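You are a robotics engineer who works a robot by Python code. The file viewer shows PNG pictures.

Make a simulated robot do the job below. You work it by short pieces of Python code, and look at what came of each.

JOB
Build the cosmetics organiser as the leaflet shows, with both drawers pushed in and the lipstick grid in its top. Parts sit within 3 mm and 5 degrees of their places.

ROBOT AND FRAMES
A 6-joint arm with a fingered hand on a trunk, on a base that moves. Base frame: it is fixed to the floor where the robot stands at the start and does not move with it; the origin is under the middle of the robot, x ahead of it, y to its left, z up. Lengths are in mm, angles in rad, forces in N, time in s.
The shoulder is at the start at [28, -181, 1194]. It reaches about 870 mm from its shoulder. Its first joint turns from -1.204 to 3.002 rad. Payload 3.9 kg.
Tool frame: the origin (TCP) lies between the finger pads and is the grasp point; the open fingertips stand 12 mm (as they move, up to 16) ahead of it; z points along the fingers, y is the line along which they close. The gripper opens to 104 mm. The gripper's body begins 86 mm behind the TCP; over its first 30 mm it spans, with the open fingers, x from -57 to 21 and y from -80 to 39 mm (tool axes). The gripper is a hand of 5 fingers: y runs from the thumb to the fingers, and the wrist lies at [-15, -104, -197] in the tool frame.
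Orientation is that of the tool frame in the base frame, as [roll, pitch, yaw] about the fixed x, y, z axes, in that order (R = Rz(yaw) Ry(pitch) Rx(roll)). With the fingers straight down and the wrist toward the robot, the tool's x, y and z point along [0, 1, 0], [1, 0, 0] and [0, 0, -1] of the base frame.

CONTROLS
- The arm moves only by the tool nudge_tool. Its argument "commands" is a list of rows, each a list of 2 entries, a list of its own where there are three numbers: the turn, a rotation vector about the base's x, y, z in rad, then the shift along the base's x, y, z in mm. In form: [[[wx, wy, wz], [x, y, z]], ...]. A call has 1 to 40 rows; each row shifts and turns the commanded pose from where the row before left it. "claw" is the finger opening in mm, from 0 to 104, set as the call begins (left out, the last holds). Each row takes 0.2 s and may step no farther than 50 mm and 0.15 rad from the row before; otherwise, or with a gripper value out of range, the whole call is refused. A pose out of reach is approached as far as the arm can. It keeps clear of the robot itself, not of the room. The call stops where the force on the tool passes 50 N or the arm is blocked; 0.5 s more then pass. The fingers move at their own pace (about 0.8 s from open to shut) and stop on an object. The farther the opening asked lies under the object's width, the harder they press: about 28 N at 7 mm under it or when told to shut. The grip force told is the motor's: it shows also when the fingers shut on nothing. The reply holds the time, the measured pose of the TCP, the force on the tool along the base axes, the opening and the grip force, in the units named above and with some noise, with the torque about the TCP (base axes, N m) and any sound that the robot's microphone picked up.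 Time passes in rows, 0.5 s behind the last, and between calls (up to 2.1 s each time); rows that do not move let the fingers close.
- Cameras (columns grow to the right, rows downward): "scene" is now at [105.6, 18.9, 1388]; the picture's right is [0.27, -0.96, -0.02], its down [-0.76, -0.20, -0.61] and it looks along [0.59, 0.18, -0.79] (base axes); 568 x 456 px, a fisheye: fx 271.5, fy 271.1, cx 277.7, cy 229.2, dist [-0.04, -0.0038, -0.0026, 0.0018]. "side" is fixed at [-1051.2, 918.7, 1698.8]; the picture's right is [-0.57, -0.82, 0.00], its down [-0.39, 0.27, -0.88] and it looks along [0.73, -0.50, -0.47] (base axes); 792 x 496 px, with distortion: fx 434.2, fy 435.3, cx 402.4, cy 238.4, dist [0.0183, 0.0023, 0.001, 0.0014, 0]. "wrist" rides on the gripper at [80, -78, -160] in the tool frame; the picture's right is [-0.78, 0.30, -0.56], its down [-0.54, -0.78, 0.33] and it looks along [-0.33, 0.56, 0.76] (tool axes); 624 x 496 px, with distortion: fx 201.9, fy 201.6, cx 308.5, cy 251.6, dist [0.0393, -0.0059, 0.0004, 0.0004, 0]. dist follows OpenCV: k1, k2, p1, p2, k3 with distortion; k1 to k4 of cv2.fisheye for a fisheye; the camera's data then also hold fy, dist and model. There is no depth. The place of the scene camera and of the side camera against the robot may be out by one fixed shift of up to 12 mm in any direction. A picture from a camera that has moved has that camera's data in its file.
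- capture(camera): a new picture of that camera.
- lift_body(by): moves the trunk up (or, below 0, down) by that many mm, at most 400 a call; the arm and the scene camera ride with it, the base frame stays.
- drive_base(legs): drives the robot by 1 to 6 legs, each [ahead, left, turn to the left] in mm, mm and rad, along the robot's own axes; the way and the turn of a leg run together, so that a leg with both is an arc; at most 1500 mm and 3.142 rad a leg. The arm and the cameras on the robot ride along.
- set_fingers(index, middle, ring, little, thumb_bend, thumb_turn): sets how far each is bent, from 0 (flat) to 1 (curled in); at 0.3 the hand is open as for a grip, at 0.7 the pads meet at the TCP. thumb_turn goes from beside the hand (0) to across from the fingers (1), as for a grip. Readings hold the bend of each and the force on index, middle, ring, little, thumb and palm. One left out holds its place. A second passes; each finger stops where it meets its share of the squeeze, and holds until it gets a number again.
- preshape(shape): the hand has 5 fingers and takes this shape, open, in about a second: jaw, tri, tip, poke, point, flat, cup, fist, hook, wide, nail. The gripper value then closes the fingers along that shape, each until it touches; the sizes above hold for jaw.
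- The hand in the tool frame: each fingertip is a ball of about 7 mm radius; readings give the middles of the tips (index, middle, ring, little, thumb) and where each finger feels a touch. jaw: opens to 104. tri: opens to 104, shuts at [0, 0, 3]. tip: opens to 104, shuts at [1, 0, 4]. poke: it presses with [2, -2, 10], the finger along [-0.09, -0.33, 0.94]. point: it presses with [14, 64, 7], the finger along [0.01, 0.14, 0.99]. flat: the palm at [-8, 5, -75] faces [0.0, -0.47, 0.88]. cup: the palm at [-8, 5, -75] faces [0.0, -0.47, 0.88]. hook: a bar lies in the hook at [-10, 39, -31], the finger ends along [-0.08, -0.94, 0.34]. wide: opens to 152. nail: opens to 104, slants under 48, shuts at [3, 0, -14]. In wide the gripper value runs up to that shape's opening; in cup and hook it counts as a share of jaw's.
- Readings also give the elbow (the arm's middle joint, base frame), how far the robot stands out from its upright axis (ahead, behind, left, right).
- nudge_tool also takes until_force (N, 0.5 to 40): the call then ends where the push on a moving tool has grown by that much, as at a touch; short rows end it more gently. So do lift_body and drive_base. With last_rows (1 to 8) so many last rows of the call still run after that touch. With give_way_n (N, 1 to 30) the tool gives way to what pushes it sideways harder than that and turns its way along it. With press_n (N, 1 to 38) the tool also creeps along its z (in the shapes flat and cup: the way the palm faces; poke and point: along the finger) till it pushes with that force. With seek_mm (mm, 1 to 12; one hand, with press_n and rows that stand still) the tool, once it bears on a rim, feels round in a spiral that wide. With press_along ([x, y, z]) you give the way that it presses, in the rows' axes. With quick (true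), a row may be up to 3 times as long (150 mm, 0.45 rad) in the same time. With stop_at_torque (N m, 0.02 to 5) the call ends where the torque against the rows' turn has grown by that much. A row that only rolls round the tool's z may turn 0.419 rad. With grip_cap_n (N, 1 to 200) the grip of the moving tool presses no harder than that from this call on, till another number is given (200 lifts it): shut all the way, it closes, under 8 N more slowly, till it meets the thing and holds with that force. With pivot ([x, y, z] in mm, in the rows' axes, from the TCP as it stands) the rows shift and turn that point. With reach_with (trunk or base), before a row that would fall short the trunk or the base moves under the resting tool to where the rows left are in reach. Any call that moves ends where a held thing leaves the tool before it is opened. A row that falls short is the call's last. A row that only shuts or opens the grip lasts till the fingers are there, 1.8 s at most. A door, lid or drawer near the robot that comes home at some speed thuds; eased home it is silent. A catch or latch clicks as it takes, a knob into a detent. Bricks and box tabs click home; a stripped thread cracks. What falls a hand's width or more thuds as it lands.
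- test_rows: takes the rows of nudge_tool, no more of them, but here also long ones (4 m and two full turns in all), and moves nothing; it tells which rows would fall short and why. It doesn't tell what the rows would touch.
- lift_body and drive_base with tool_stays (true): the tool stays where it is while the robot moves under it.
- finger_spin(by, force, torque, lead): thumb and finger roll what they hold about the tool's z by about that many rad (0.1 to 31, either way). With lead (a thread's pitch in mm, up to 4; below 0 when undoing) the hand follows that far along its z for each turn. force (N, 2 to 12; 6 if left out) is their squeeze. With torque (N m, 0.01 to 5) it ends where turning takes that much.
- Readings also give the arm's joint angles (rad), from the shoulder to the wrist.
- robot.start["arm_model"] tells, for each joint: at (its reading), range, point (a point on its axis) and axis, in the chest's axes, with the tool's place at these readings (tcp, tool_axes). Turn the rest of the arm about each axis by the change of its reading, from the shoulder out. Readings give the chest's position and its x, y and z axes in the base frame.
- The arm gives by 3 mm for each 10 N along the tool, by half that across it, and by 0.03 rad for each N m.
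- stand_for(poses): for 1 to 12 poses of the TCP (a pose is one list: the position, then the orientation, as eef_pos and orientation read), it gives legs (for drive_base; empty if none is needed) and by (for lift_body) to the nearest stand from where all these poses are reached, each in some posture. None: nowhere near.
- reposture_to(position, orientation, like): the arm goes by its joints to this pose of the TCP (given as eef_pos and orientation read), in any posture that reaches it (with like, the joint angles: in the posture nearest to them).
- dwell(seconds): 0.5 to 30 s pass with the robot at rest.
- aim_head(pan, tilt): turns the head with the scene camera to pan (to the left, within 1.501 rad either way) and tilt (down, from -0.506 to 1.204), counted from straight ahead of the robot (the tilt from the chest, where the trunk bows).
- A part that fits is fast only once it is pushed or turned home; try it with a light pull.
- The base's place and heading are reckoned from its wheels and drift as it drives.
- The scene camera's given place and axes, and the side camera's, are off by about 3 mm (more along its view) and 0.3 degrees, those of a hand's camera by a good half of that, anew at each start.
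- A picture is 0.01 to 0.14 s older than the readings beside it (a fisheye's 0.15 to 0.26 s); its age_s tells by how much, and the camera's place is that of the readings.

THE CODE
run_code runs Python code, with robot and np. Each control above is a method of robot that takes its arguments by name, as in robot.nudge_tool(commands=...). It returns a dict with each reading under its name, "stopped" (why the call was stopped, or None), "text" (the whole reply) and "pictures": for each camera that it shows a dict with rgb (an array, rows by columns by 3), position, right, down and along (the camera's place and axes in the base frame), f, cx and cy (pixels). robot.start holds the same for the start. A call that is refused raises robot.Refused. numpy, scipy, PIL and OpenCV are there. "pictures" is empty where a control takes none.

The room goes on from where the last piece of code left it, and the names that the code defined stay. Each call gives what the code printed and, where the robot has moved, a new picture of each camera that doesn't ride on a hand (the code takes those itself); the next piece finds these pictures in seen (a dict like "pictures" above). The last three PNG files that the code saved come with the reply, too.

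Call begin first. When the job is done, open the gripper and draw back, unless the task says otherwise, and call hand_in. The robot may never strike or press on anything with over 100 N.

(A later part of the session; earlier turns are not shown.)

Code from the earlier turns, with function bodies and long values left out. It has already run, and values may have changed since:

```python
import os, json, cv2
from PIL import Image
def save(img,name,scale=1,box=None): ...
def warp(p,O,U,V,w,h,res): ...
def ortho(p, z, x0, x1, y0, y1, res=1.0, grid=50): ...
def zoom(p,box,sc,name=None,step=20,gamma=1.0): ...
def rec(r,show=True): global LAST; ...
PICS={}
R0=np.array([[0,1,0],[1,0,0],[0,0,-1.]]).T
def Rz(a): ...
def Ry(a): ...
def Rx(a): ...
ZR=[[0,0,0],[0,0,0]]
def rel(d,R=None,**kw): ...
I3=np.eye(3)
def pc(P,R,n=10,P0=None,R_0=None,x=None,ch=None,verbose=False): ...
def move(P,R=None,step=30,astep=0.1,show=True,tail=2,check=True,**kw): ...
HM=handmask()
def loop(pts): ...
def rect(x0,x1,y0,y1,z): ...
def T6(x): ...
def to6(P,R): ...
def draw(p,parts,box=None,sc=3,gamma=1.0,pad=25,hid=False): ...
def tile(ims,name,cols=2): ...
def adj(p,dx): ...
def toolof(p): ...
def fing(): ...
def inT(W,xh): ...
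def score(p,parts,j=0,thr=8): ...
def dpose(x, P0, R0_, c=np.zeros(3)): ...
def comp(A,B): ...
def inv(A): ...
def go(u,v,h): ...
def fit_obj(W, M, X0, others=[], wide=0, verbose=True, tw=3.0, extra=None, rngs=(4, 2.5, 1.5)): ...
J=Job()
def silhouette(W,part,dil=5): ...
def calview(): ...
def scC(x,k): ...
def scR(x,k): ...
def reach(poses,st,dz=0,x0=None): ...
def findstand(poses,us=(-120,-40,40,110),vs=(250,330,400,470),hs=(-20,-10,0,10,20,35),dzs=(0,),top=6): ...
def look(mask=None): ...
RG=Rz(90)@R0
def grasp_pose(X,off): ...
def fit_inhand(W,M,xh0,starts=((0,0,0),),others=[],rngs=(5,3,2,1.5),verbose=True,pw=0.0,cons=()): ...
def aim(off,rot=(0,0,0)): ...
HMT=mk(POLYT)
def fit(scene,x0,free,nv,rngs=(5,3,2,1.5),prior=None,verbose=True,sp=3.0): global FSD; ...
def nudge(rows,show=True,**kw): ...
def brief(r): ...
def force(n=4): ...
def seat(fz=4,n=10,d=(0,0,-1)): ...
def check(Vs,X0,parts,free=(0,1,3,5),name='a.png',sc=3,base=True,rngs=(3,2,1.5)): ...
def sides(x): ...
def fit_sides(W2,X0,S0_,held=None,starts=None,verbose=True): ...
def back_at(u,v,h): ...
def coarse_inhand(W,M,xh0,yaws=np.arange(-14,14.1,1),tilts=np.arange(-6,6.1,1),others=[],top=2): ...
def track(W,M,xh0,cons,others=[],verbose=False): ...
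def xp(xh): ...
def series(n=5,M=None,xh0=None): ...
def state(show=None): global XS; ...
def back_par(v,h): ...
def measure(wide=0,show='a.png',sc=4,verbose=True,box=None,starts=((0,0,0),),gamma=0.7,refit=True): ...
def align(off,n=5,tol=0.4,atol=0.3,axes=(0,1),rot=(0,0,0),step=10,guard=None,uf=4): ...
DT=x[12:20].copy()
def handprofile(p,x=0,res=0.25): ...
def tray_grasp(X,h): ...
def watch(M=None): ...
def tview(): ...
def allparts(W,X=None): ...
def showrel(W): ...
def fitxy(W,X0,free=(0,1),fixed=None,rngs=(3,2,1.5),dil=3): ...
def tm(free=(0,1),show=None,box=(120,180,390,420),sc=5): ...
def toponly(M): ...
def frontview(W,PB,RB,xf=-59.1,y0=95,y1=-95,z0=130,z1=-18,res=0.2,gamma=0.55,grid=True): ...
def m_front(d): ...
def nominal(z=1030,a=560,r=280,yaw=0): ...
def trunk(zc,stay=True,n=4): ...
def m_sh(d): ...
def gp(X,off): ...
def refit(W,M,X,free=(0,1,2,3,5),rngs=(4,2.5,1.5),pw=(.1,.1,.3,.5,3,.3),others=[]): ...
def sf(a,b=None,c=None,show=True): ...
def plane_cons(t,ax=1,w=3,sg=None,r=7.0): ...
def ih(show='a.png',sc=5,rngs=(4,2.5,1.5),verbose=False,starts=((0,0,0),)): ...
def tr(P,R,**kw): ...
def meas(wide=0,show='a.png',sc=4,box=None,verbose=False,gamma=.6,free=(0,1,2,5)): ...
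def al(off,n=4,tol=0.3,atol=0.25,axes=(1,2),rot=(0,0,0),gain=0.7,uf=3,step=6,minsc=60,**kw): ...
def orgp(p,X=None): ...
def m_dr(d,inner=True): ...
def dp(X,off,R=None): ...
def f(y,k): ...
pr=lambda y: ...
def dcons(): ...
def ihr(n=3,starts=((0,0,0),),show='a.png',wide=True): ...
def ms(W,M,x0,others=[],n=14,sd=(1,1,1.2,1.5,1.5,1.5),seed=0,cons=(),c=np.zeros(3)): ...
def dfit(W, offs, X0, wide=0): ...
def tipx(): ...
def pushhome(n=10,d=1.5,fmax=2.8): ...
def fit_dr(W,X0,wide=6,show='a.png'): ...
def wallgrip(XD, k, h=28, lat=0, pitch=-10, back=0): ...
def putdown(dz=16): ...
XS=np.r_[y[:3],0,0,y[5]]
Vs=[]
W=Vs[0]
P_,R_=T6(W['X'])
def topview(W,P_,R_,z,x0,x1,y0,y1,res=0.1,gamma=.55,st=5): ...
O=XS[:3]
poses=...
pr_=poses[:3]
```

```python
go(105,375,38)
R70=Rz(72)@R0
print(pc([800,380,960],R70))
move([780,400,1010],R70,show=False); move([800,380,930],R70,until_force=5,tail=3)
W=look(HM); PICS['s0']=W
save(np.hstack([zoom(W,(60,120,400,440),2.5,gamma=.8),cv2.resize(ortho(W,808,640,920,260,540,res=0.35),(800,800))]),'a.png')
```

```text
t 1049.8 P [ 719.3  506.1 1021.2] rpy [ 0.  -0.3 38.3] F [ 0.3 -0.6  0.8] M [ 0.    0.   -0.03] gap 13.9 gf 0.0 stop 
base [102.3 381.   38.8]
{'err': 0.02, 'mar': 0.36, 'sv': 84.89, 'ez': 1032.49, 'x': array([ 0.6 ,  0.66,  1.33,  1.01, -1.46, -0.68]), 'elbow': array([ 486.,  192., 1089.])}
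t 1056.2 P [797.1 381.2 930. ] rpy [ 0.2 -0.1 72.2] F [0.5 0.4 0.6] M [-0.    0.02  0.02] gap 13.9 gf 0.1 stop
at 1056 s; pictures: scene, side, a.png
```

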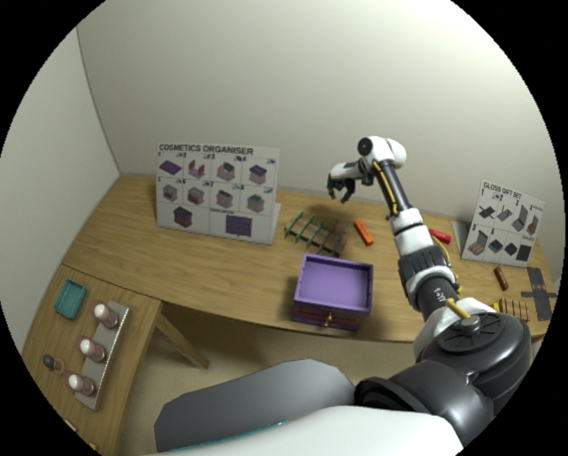

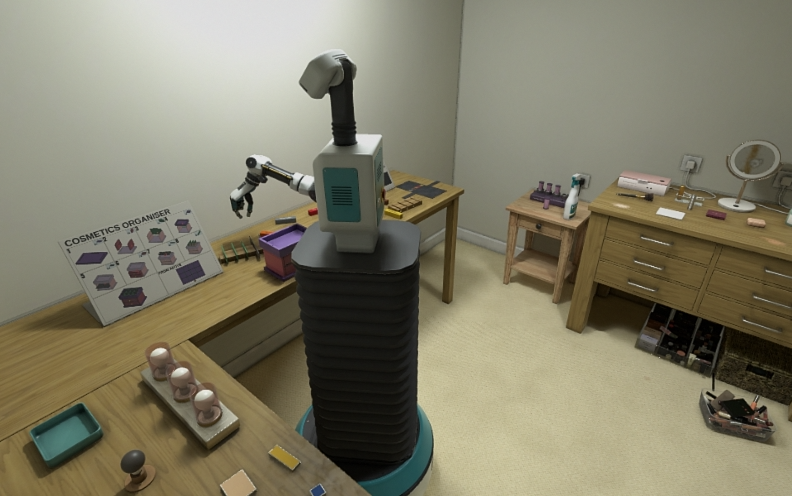

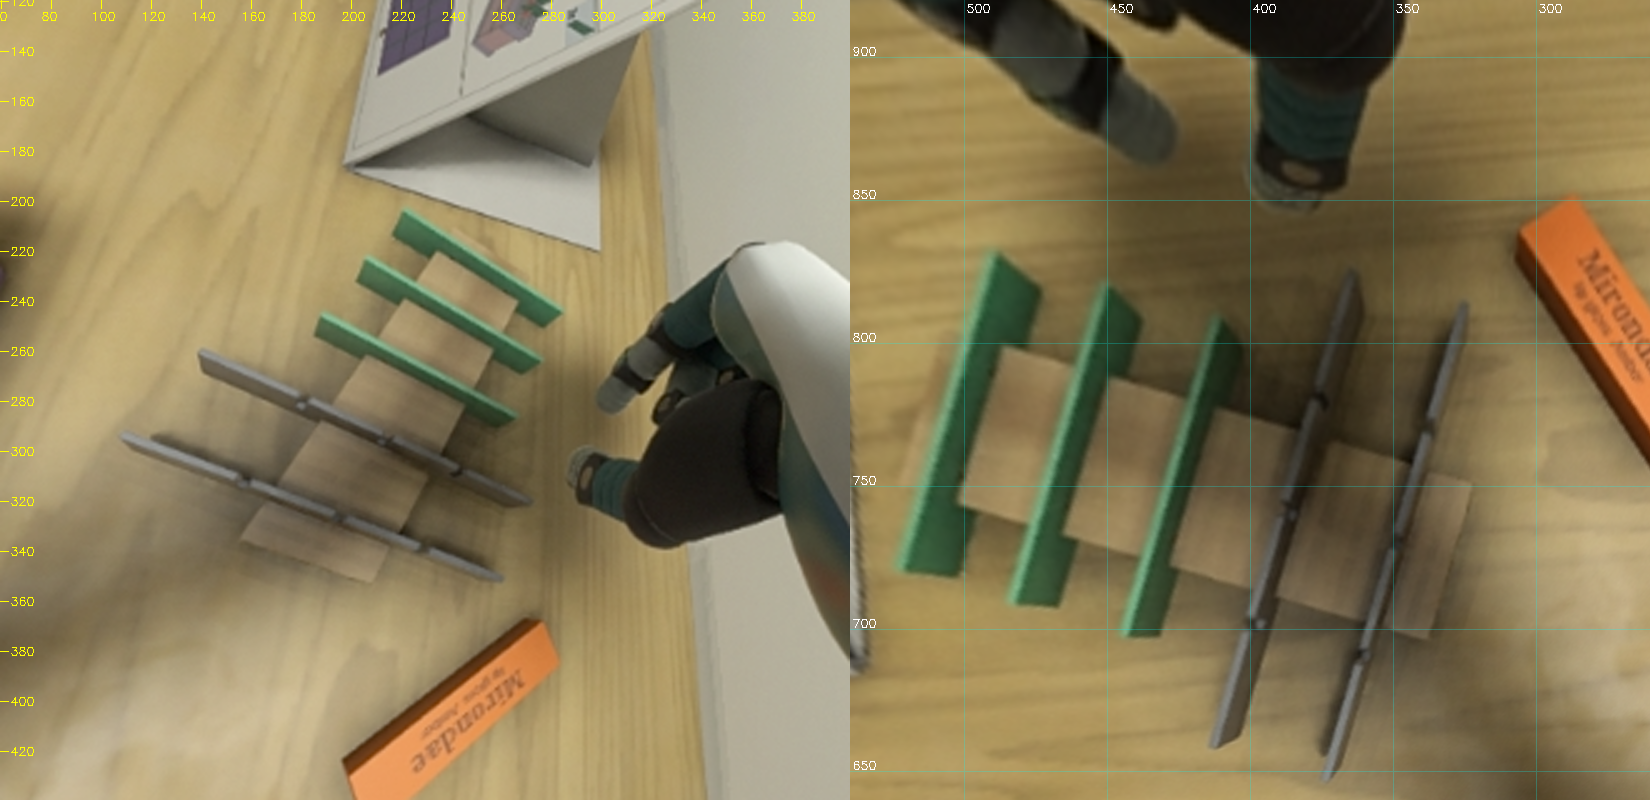

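```python
def m_strip(L,t,H,xs,sw,sd,up):
    # origin: middle of the top edge; x along, y across
    if up:
        out=[(-L/2,0)]
        for x_ in xs: out+=[(x_-sw/2,0),(x_-sw/2,-sd),(x_+sw/2,-sd),(x_+sw/2,0)]
        out+=[(L/2,0),(L/2,-H),(-L/2,-H)]
    else:
        out=[(-L/2,-H)]
        for x_ in xs: out+=[(x_-sw/2,-H),(x_-sw/2,-H+sd),(x_+sw/2,-H+sd),(x_+sw/2,-H)]
        out+=[(L/2,-H),(L/2,0),(-L/2,0)]
    E=[]
    for sg in(-1,1): E+=loop([(x_,sg*t/2,z_) for x_,z_ in out])
    E+=[(np.array([x_,-t/2,z_]),np.array([x_,t/2,z_])) for x_,z_ in out]
    ed=[-L/2]+[x_+s_*sw/2 for x_ in xs for s_ in(-1,1)]+[L/2]
    Bx=[((ed[2*i],-t/2,-H),(ed[2*i+1],t/2,0)) for i in range(len(xs)+1)]
    Bx+=[((-L/2,-t/2,-H),(L/2,t/2,-sd))] if up else [((-L/2,-t/2,-H+sd),(L/2,t/2,0))]
    return E,Bx
XK=np.array([753,427.5,781.5,0,0,-16.3])
Vs=[W]
def kp(off,R=I3,X=None):
    X=XK if X is None else X
    return X[:3]+Rz(X[5])@np.array(off,float),Rz(X[5])@R@RG
for off,R in (((70,-130,75),I3),((65,-10,75),I3),((60,-75,70),Rx(20))):
    P,R=kp(off,R); o=pc(P,R); print(o)
    if o['err']<1: move(P,R,until_force=4,tail=3,show=False); Vs.append(look(HM))
PICS['sv']=Vs
tile([zoom(V,(60,150,330,420),3,gamma=.7) for V in Vs],'a.png',2)
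```

```text
{'err': 0.2, 'mar': 0.61, 'sv': 70.38, 'ez': 1078.32, 'x': array([ 0.35,  0.8 ,  1.2 ,  1.26, -1.24, -0.94]), 'elbow': array([ 459.,  124., 1082.])}
{'err': 0.01, 'mar': 0.72, 'sv': 59.12, 'ez': 1073.55, 'x': array([ 0.69,  0.51,  0.92,  0.92, -1.27, -0.97]), 'elbow': array([ 488.,  244., 1084.])}
{'err': 0.01, 'mar': 0.75, 'sv': 62.52, 'ez': 1070.63, 'x': array([ 0.34,  0.78,  1.1 ,  1.63, -1.04, -1.2 ]), 'elbow': array([ 454.,  126., 1077.])}
at 1071 s; pictures: scene, side, a.png
```

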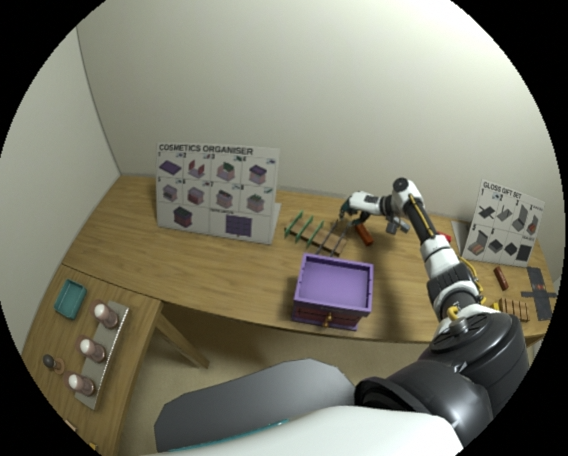

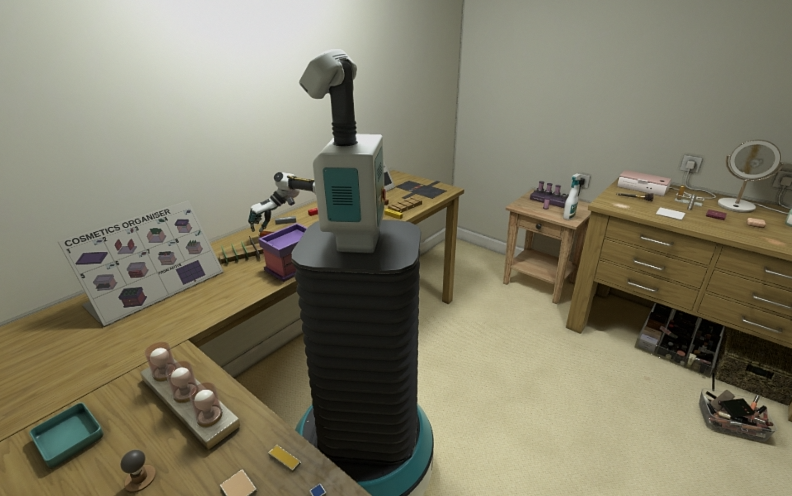

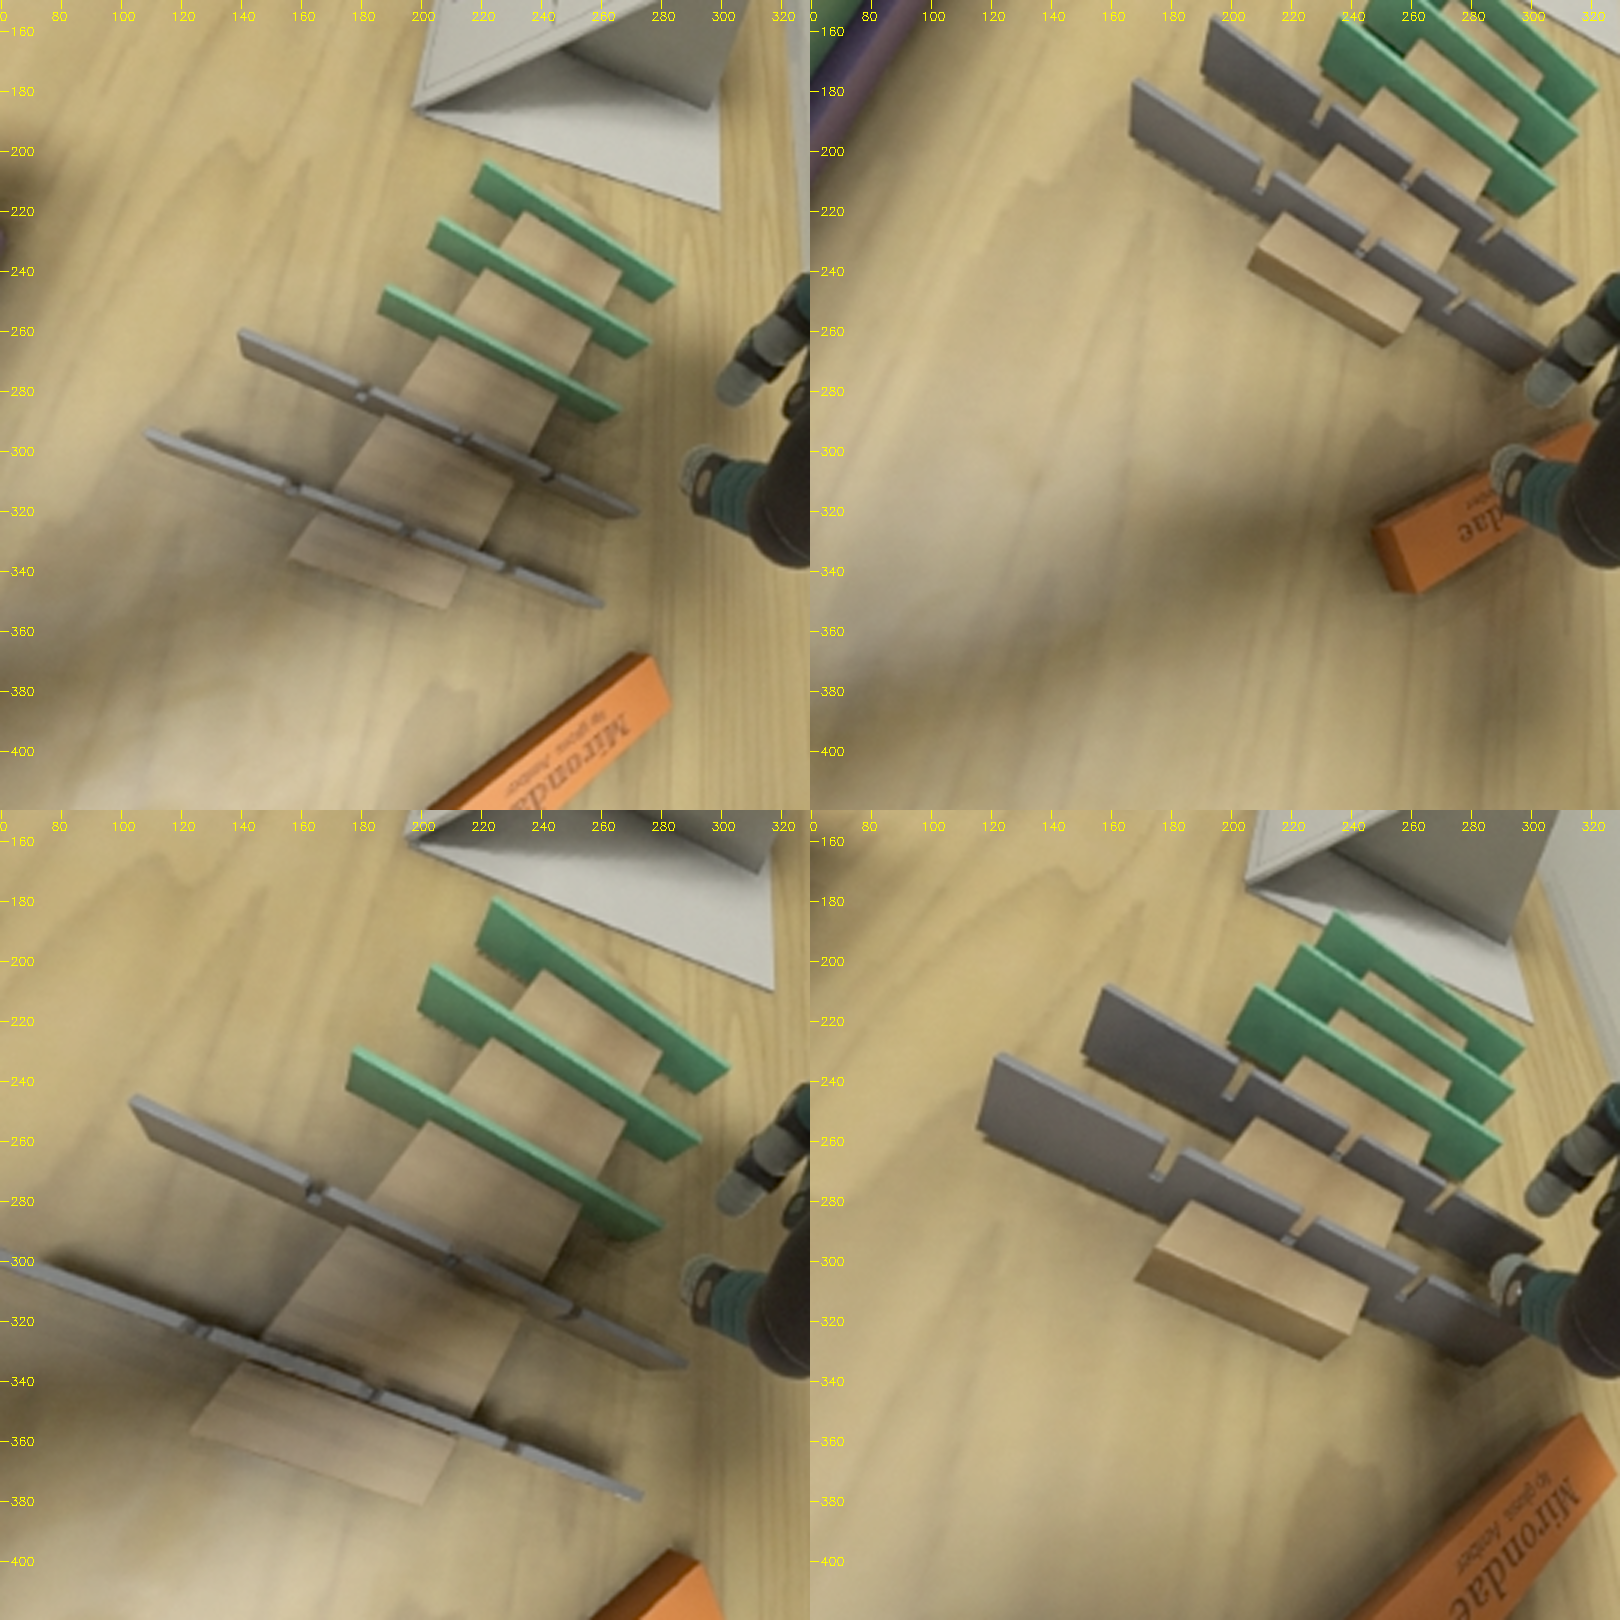

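```python
def ML_(d): return m_strip(d[0],d[2],d[3],(-d[4],0,d[4]),d[5],d[6],True)
def MG_(d): return m_strip(d[1],d[2],d[3],(-DT[5],DT[5]),d[5],d[6],False)
DS0=np.array([170,114,3,23,40.7,4,11.5])
def rackparts(y):
    B=T6(y); d=y[6:13]; hw,hh,y0,y1,zt=y[13:18]; S=y[18:33].reshape(5,3)
    E=rect(-hw,hw,y0,y1,hh)+[(np.array([-hw,y0,0.]),np.array([hw,y0,0.]))]
    parts=[(E,[((-hw,y0,0),(hw,y1,hh))],*B)]
    for i in range(5): parts.append((*(ML_(d) if i<2 else MG_(d)),*comp(B,(np.array([S[i,0],S[i,1],zt]),Rx(S[i,2])))))
    return parts
def f(y,k): return adj(Vs[k],y[33+6*k:39+6*k]),rackparts(y)
S0=np.array([[0,40.7*(i-2),0] for i in range(5)]).ravel()
y=np.r_[XK,DS0,28,14,-101,101,25,S0,np.zeros(24)]; y00=y.copy()
pr=lambda y:np.r_[(y[33:].reshape(-1,6)*[.6,.6,.6,6,6,6]).ravel(),y[3:5]*8,(y[6:18]-y00[6:18])*0.2,(y[2]-781.7)*0.5,(y[18:33]-S0)*0.4]
y=fit(f,y,[0,1,2,5]+[33+6*k+j for k in range(4) for j in range(3)],4,rngs=(4,3,2),prior=pr,sp=2)
y=fit(f,y,range(len(y)),4,rngs=(3,2,1.5,1.5),prior=pr,sp=2)
print(y[:6]); print(y[6:18],FSD[6:18]); print(y[18:33].reshape(5,3)); print(y[33:].reshape(-1,6)); YK=y.copy()
tile([draw(*f(y,k),sc=3,gamma=.7,pad=10) for k in range(4)],'a.png',2)
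```

```text
n 4573 med 0.28 per [(240, 0.64), (271, 0.29), (287, 0.22), (164, 0.09), (163, 0.17), (162, 0.25), (205, 1.23), (215, 0.24), (213, 0.16), (142, 0.28), (144, 0.44), (161, 0.47), (168, 0.31), (284, 0.28)]
n 4693 med 0.15 per [(243, 0.12), (273, 0.2), (286, 0.11), (164, 0.08), (164, 0.15), (164, 0.22), (182, 0.13), (209, 0.16), (232, 0.17), (163, 0.18), (163, 0.23), (163, 0.46), (209, 0.13), (294, 0.28)]
[751.72 425.65 779.85   0.07   0.02 -16.35]
[169.02 113.92   3.    27.64  40.62   3.88  12.61  29.59  21.19 -99.92  97.28  33.41] [0.69 0.47 0.05 0.25 0.18 0.11 0.5  0.13 0.28 0.76 0.81 0.32]
[[  0.08 -80.33  -0.03]
 [  0.01 -40.05  -1.77]
 [  0.08   0.18  -2.87]
 [  0.05  40.36  -3.77]
 [ -0.    80.49  -3.76]]
[[-0.79  0.74 -0.38 -0.06 -0.05 -0.04]
 [ 1.32 -0.39  0.14  0.11  0.04 -0.02]
 [-0.85  0.05 -0.16 -0.02  0.06 -0.  ]
 [ 1.01 -1.02 -0.13  0.04 -0.01  0.11]]
at 1071 s; pictures: a.png
```

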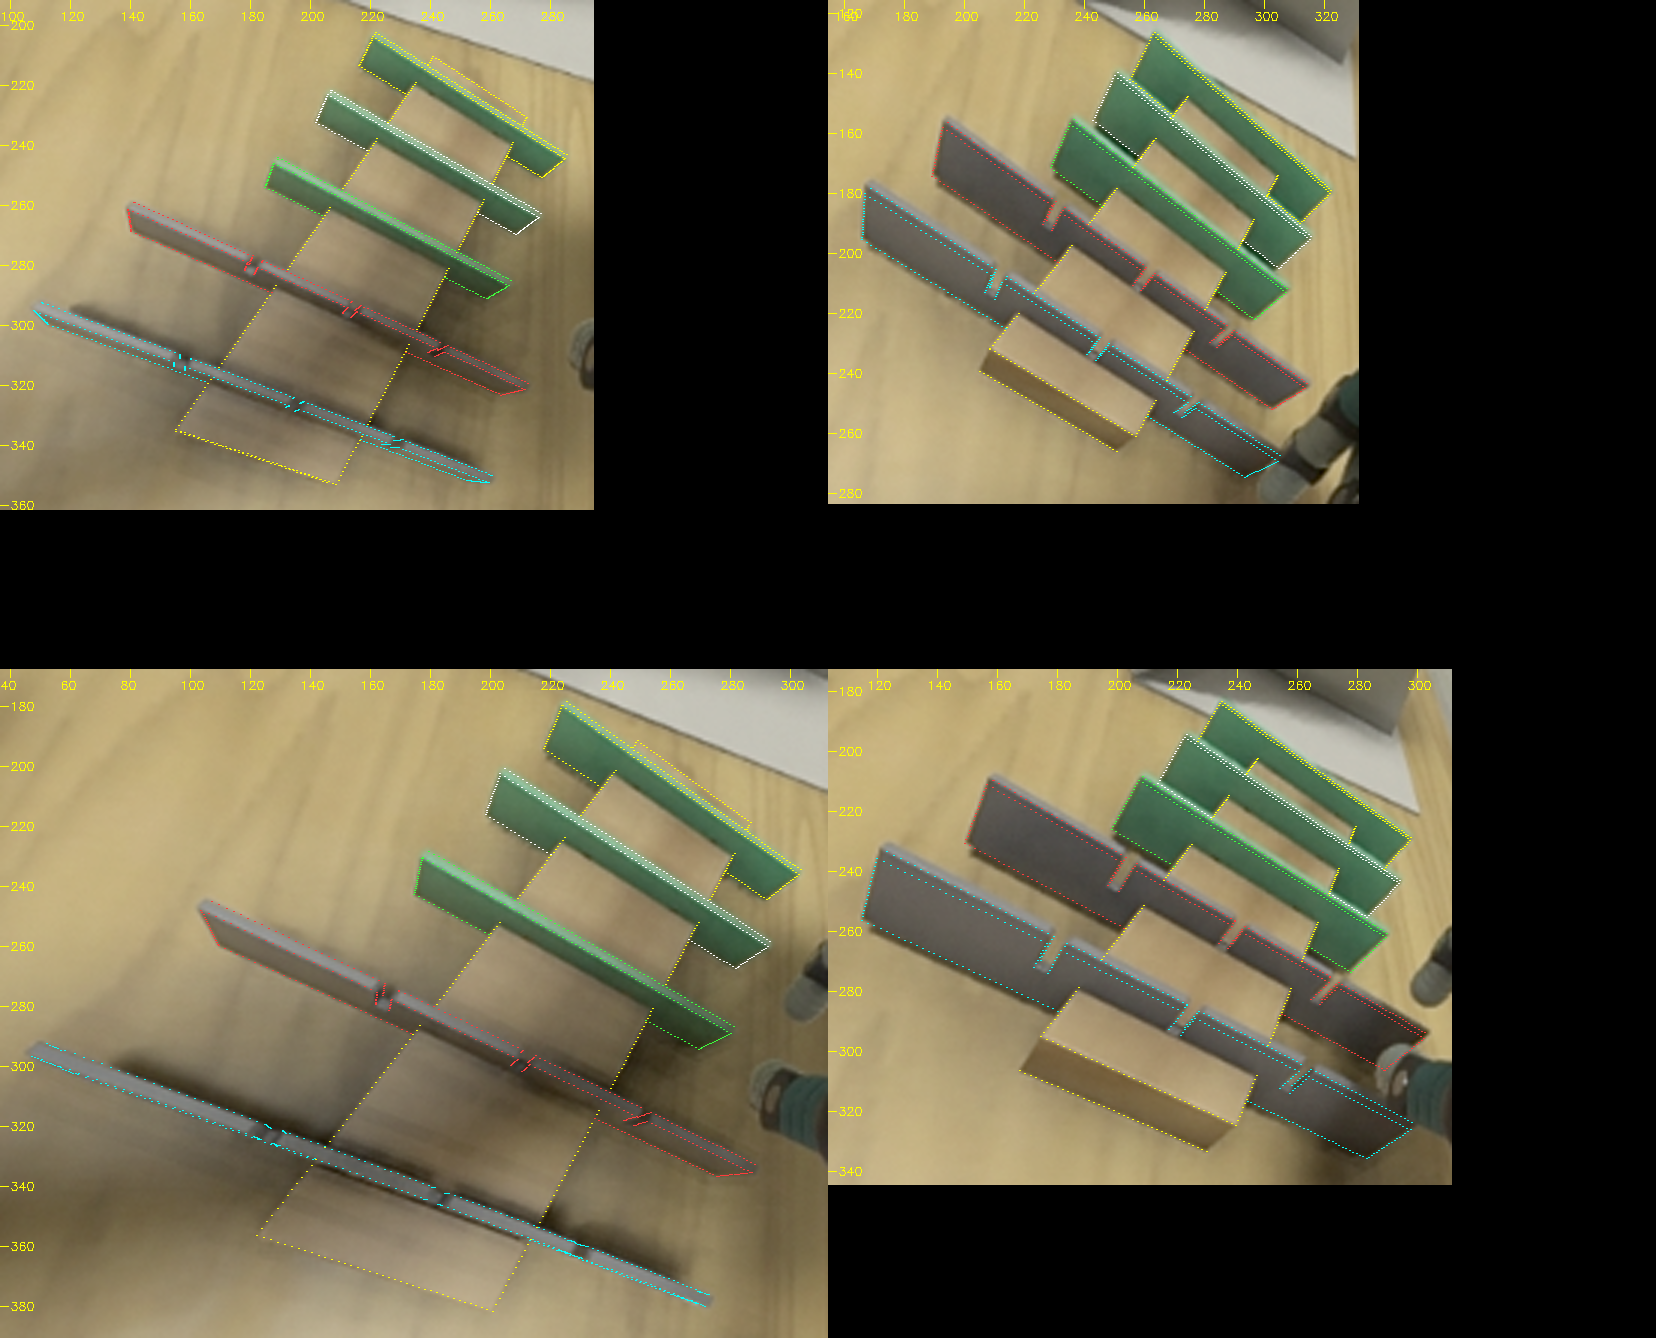

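```python
y=YK.copy(); y[20:33:3]=0; y[12]=14
fr=[i for i in range(len(y)) if i not in (20,23,26,29,32)]
y=fit(f,y,fr,4,rngs=(2,1.5,1.5),prior=pr,sp=2); print(y[:6],y[6:18]); print(y[18:33].reshape(5,3)); YK=y[:33].copy()
DS=YK[6:13].copy(); ML=ML_(DS); MG=MG_(DS)
LEFT=[0,1,2,3,4]
def rackfix(left):
    ps=rackparts(np.r_[np.zeros(6),YK[6:]]); return [((p[0],p[1]),(p[2],p[3])) for i,p in enumerate(ps) if i==0 or i-1 in left]
def fit_rack(W,X0,wide=0,show='a.png',sc=4):
    fx=rackfix(LEFT); X0=np.array(X0,float)
    if wide: X0=fit_obj(W,fx,X0,wide=wide,tw=20,verbose=False)
    X0[3:5]=0; best=(-1,); rg=np.random.default_rng(0)
    for i in range(5):
        x0=X0+np.r_[rg.normal(size=3)*1.2,0,0,0]*(i>0)
        x=fit(lambda x,k:(W,[(*m,*comp(T6(x),o)) for m,o in fx]),x0,[0,1,2,5],1,rngs=(3,2,1.5),sp=2,verbose=False,prior=lambda y:(y-X0)*0.15)
        ps=[(*m,*comp(T6(x),o)) for m,o in fx]; s_=sum(score(W,ps,j) for j in range(len(ps)))
        if s_>best[0]: best=(s_,x,ps)
    print('rack',best[1],'score',round(best[0])); J.sk=best[0]
    if show: Image.fromarray(draw(W,best[2],sc=sc,gamma=.7,pad=25)).save(show)
    return best[1]
def strip_pose(XK,i): return to6(*comp(T6(XK),(np.array([YK[18+3*i],YK[19+3*i],YK[17]]),I3)))
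XK=np.r_[YK[:3],0,0,YK[5]]
nudge([ZR]*3,claw=18,show=False,grip_cap_n=6)
move(*gp(strip_pose(XK,0),(0,0,50)),until_force=4,show=False)
move(*gp(strip_pose(XK,0),(0,0,22)),until_force=4,tail=3); fing()
W=look(HM); X1=fit_rack(W,XK); print(X1-XK)
```

```text
n 4784 med 0.14 per [(243, 0.13), (280, 0.15), (294, 0.12), (170, 0.08), (170, 0.12), (170, 0.16), (182, 0.16), (216, 0.25), (226, 0.09), (168, 0.18), (168, 0.23), (168, 0.23), (210, 0.15), (301, 0.26)]
[751.68 425.48 779.81   0.11   0.02 -16.35] [169.47 114.3    2.95  32.08  40.7    3.9   12.72  29.59  21.29 -99.67  97.09  33.74]
[[  0.1  -80.06   0.  ]
 [  0.01 -39.98   0.  ]
 [  0.12   0.17   0.  ]
 [  0.11  40.23   0.  ]
 [  0.07  80.27   0.  ]]
t 1076.8 P [725.9 347.6 835.7] rpy [-0.2 -0.1 73.7] F [ 0.2 -0.5  0.2] M [-0.01  0.01  0.04] gap 16.4 gf 0.0 stop 
tips [[1.5, 16.0, 3.5], [-8.5, -4.2, -46.9], [-24.7, -7.1, -54.9], [-37.1, -8.3, -60.9], [0.1, -16.2, 3.0]] ff [0.0, 0.0, 0.0, 0.0, 0.0, 0.0] bend [0.62, 0.93, 0.95, 0.96, 0.64, 1.0]
rack [752.76 426.98 779.38   0.     0.   -16.49] score 338
[ 1.08  1.5  -0.43  0.    0.   -0.14]
at 1077 s; pictures: scene, side, a.png
```

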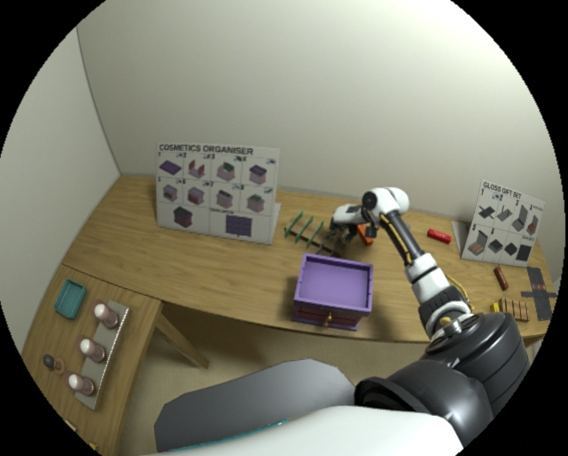

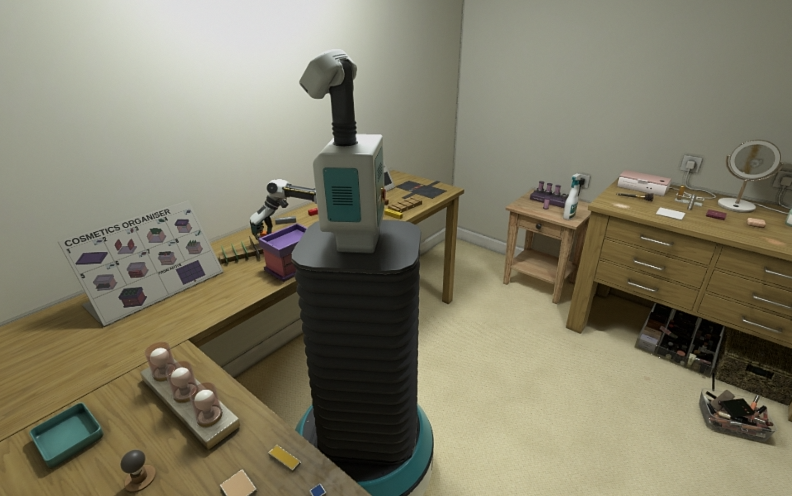

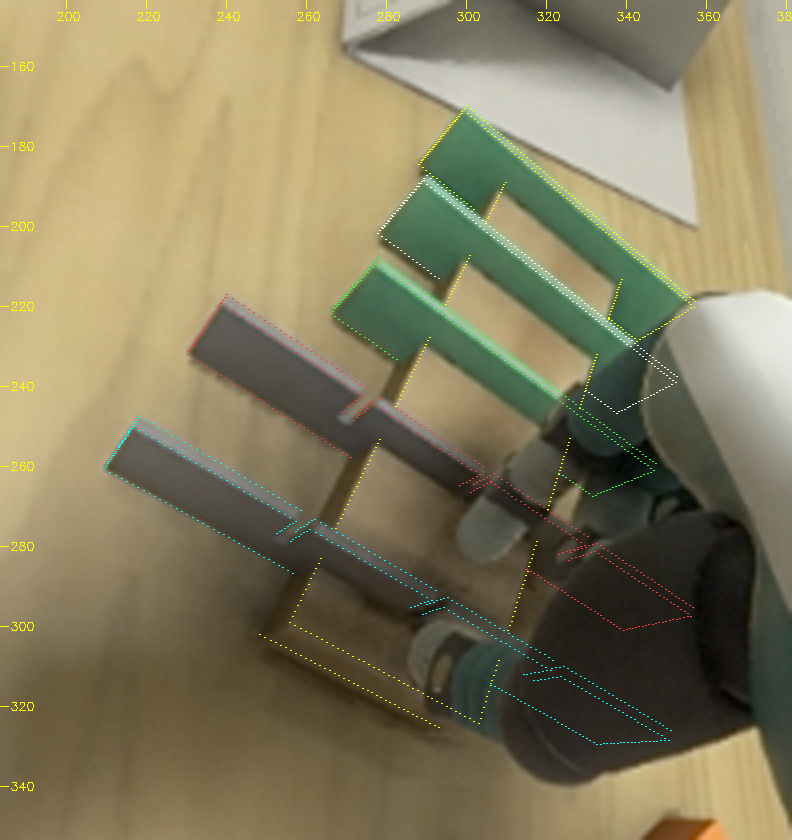

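```python
XK=(XK+2*X1)/3; XP=strip_pose(XK,0)
move(*gp(XP,(0,0,4)),step=5,until_force=3,show=False,tail=1)
r=move(*gp(XP,(0,0,-1.3)),step=1,until_force=1.5,tail=2); fing()
nudge([ZR]*8,claw=0,grip_cap_n=6); fing()
def scons():
    T=np.array(LAST['fingertips']); return [((T[0]+T[4])/2,1,0.0,2)]
J.M=ML; J.mask=HMT; J.consf=scons
W=look(HMT); J.xh=to6(*comp(inv(toolof(W)),T6(XP))); print(J.xh)
r=rel((0,0,10),step=2,until_force=3,tail=0); r=rel((0,0,30),step=4,until_force=3,tail=3); fing()
W=look(HMT); PICS['L1']=W
Image.fromarray(draw(W,[(*ML,*inT(W,J.xh))],sc=6,gamma=.7,pad=25)).save('a.png')
```

```text
t 1079.9 P [728.4 349.2 814.5] rpy [-0.2 -0.1 73.7] F [ 0.5 -0.8 -0.3] M [ 0.01 -0.01 -0.04] gap 16.5 gf 0.1 stop stopped in row 7: the force on the tool changed by as much as was aske
tips [[1.5, 16.0, 3.5], [-8.5, -4.2, -46.9], [-24.7, -7.1, -54.9], [-37.1, -8.3, -60.9], [0.1, -16.2, 3.0]] ff [0.1, 0.1, 0.1, 0.0, 0.1, 0.0] bend [0.62, 0.93, 0.95, 0.96, 0.64, 1.0]
t 1082.0 P [728.5 349.5 814.8] rpy [-0.2 -0.1 73.7] F [0.5 1.1 1.3] M [-0.02 -0.04 -0.01] gap 0.2 gf 3.4 stop 
tips [[2.0, 2.9, 4.0], [-8.9, -3.5, -52.7], [-25.6, -7.3, -60.5], [-35.9, -7.5, -67.3], [-0.1, -7.0, 2.4]] ff [5.3, 0.1, 0.0, 0.0, 5.4, 0.0] bend [0.69, 0.97, 0.99, 1.0, 0.7, 1.0]
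[   0.01   -0.      1.24  179.89   -0.29 -179.93]
t 1083.6 P [728.2 349.  824.2] rpy [-0.2 -0.1 73.7] F [0.1 0.7 0.3] M [-0.02 -0.01  0.01] gap 0.2 gf 5.8 stop 
t 1085.9 P [727.5 349.9 855.9] rpy [-0.2 -0.1 73.7] F [-0.3  0.2  0.1] M [0.06 0.01 0.02] gap 0.2 gf 6.0 stop 
tips [[2.3, 5.4, 3.8], [-9.3, -1.7, -58.0], [-24.7, -3.6, -65.2], [-36.3, -6.3, -70.2], [0.0, -5.3, 3.3]] ff [5.6, 0.1, 0.1, 0.0, 7.1, 0.1] bend [0.68, 1.0, 1.0, 1.0, 0.7, 1.0]
at 1086 s; pictures: scene, side, a.png
```

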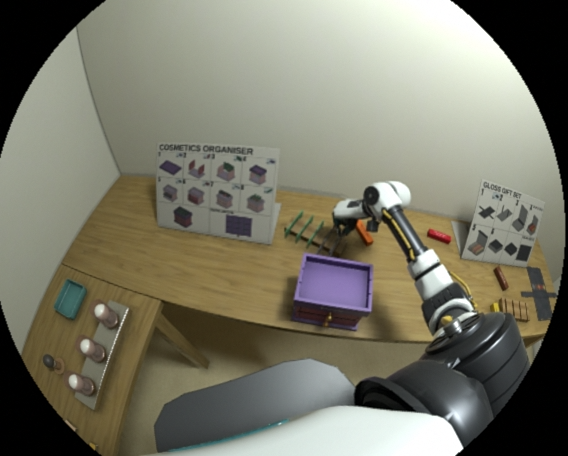

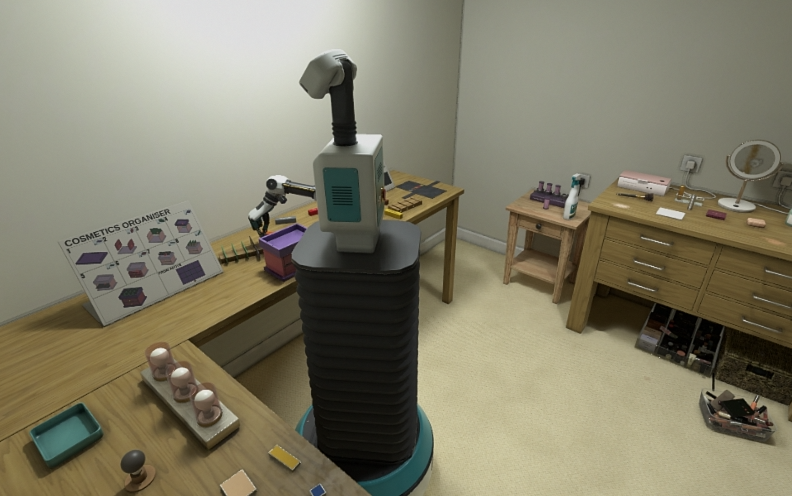

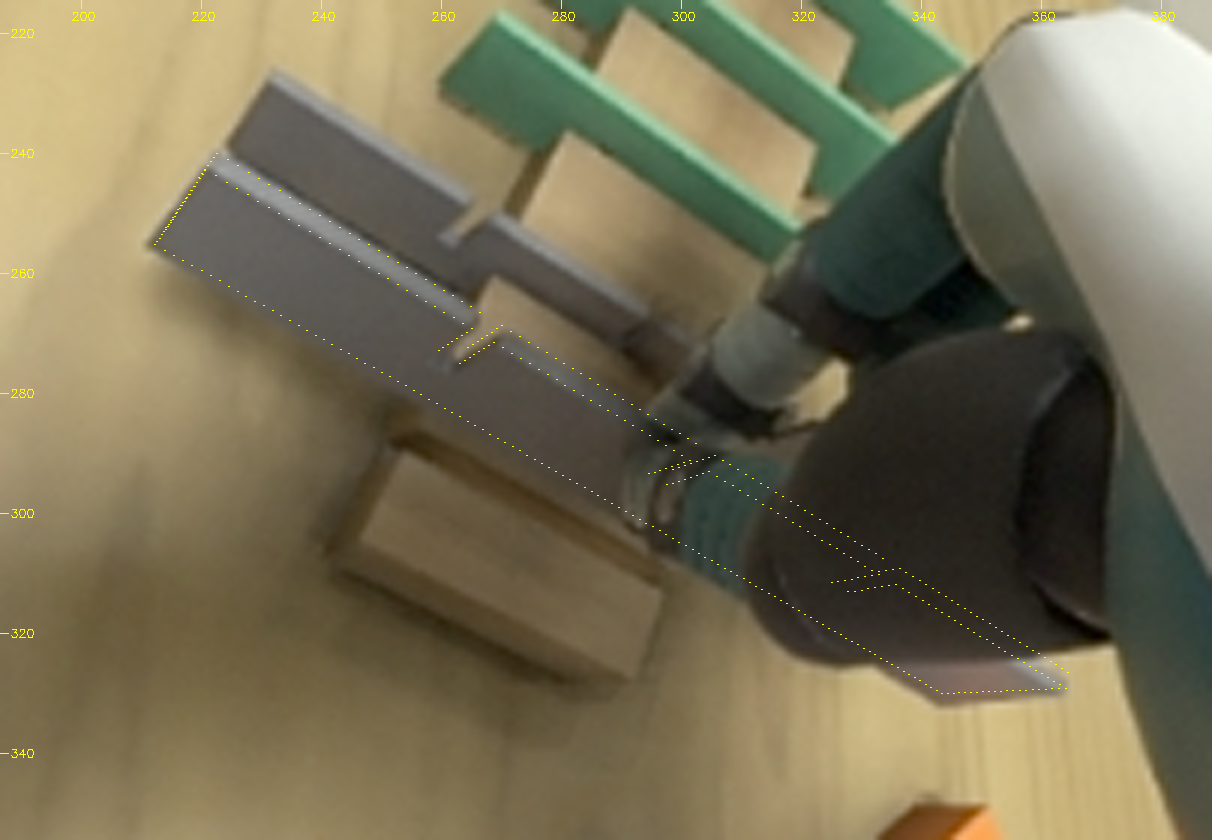

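```python
def fit_ih_dims(W,Mf,d0,idx,xh0,cons,pw=0.3):
    P,R=toolof(W); p0,r0=T6(xh0)
    def dd(x): d=d0.copy(); d[idx]=x[6:]; return d
    def f(x,k): p,r=dpose(x,p0,r0); return W,[(*Mf(dd(x)),P+R@p,R@r)]
    def prr(y):
        p,r=dpose(y,p0,r0); return np.r_[y[:6]*0.05,(y[6:]-d0[idx])*pw,[((np.array(q)-p)@r[:,ax]-val)*w_ for q,ax,val,w_ in cons]]
    x=np.r_[np.zeros(6),d0[idx]]; x=fit(f,x,range(6),1,rngs=(3,2),prior=prr,sp=1.5); x=fit(f,x,range(len(x)),1,rngs=(2,1.5,1.5),prior=prr,sp=1.5); print(x,FSD)
    return to6(*dpose(x,p0,r0)),dd(x)
xh,d=fit_ih_dims(W,ML_,DS,[3,6],J.xh,scons(),pw=0.1); print(xh,d)
Image.fromarray(draw(W,[(*ML_(d),*inT(W,xh))],sc=7,gamma=.7,pad=15)).save('a.png')
```

```text
n 245 med 0.14 per [(245, 0.14)]
n 233 med 0.12 per [(233, 0.12)]
[ 0.47 -0.04  0.85  4.3   0.36  0.56 30.76  9.78] [0.24 0.27 0.58 1.78 0.74 0.38 2.11 1.13]
[   0.49   -0.13    2.08  175.59   -0.62 -179.34] [169.47 114.3    2.95  30.76  40.7    3.9    9.78]
at 1086 s; pictures: a.png
```

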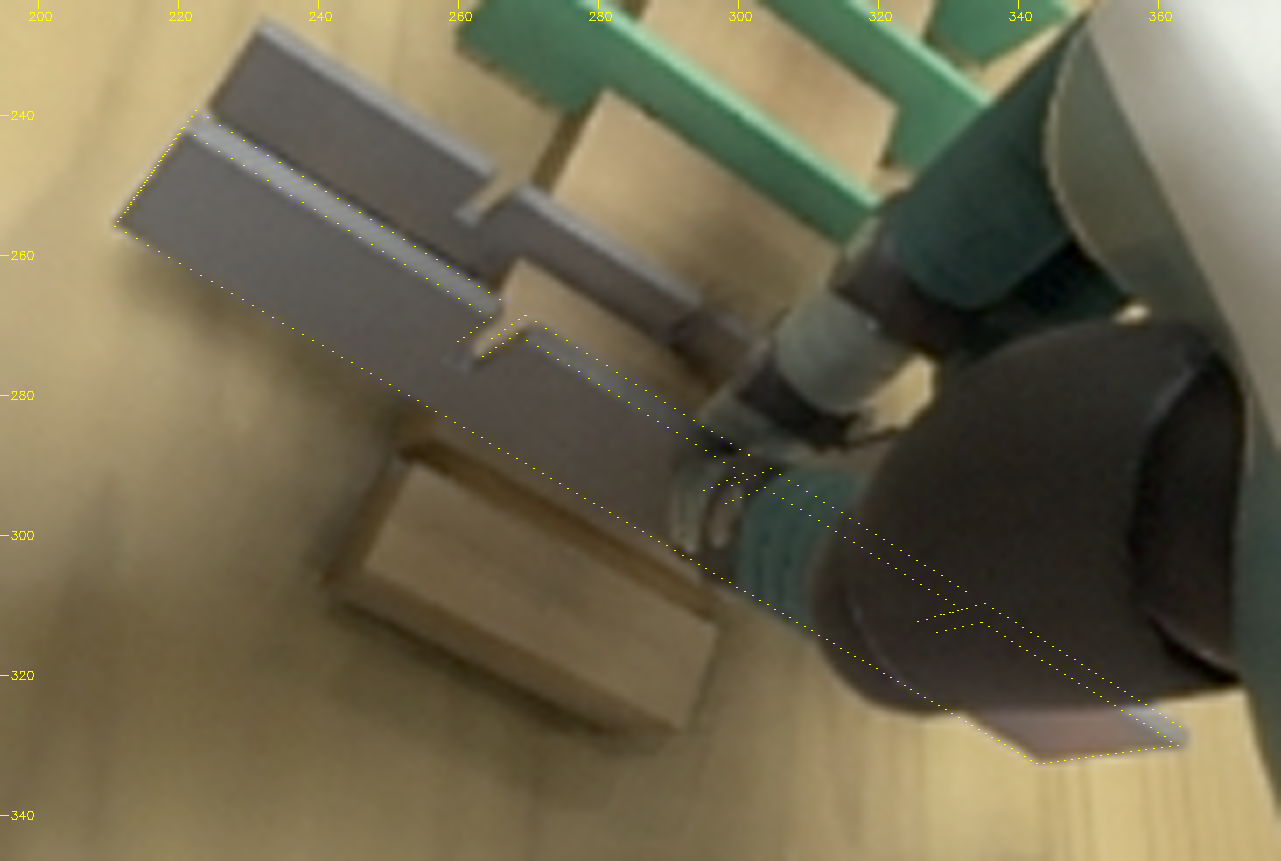

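```python
V=adj(Vs[3],y[51:57]); ims=[]
for i in (0,2):
    P_,R_=comp(T6(YK),(np.array([YK[18+3*i],YK[19+3*i]-1.5,YK[17]]),I3))
    im=warp(V,P_+R_@[-92,0,6],R_[:,0],-R_[:,2],1840,480,0.1); im=(255*(im/255.)**.6).astype(np.uint8).copy()
    for z_ in range(0,41,5): k=int((6+z_)*10); cv2.line(im,(0,k),(30,k),(0,255,255),1); cv2.putText(im,str(z_),(32,k+4),0,0.4,(255,255,0),1); cv2.line(im,(480,k),(490,k),(0,255,255),1)
    for x_ in range(-90,91,10): k=int((92+x_)*10); cv2.line(im,(k,0),(k,12),(0,255,255),1); cv2.putText(im,str(x_),(k-8,24),0,0.4,(255,255,0),1)
    ims.append(im)
save(np.vstack(ims),'a.png')
```

```text
at 1086 s; pictures: a.png
```

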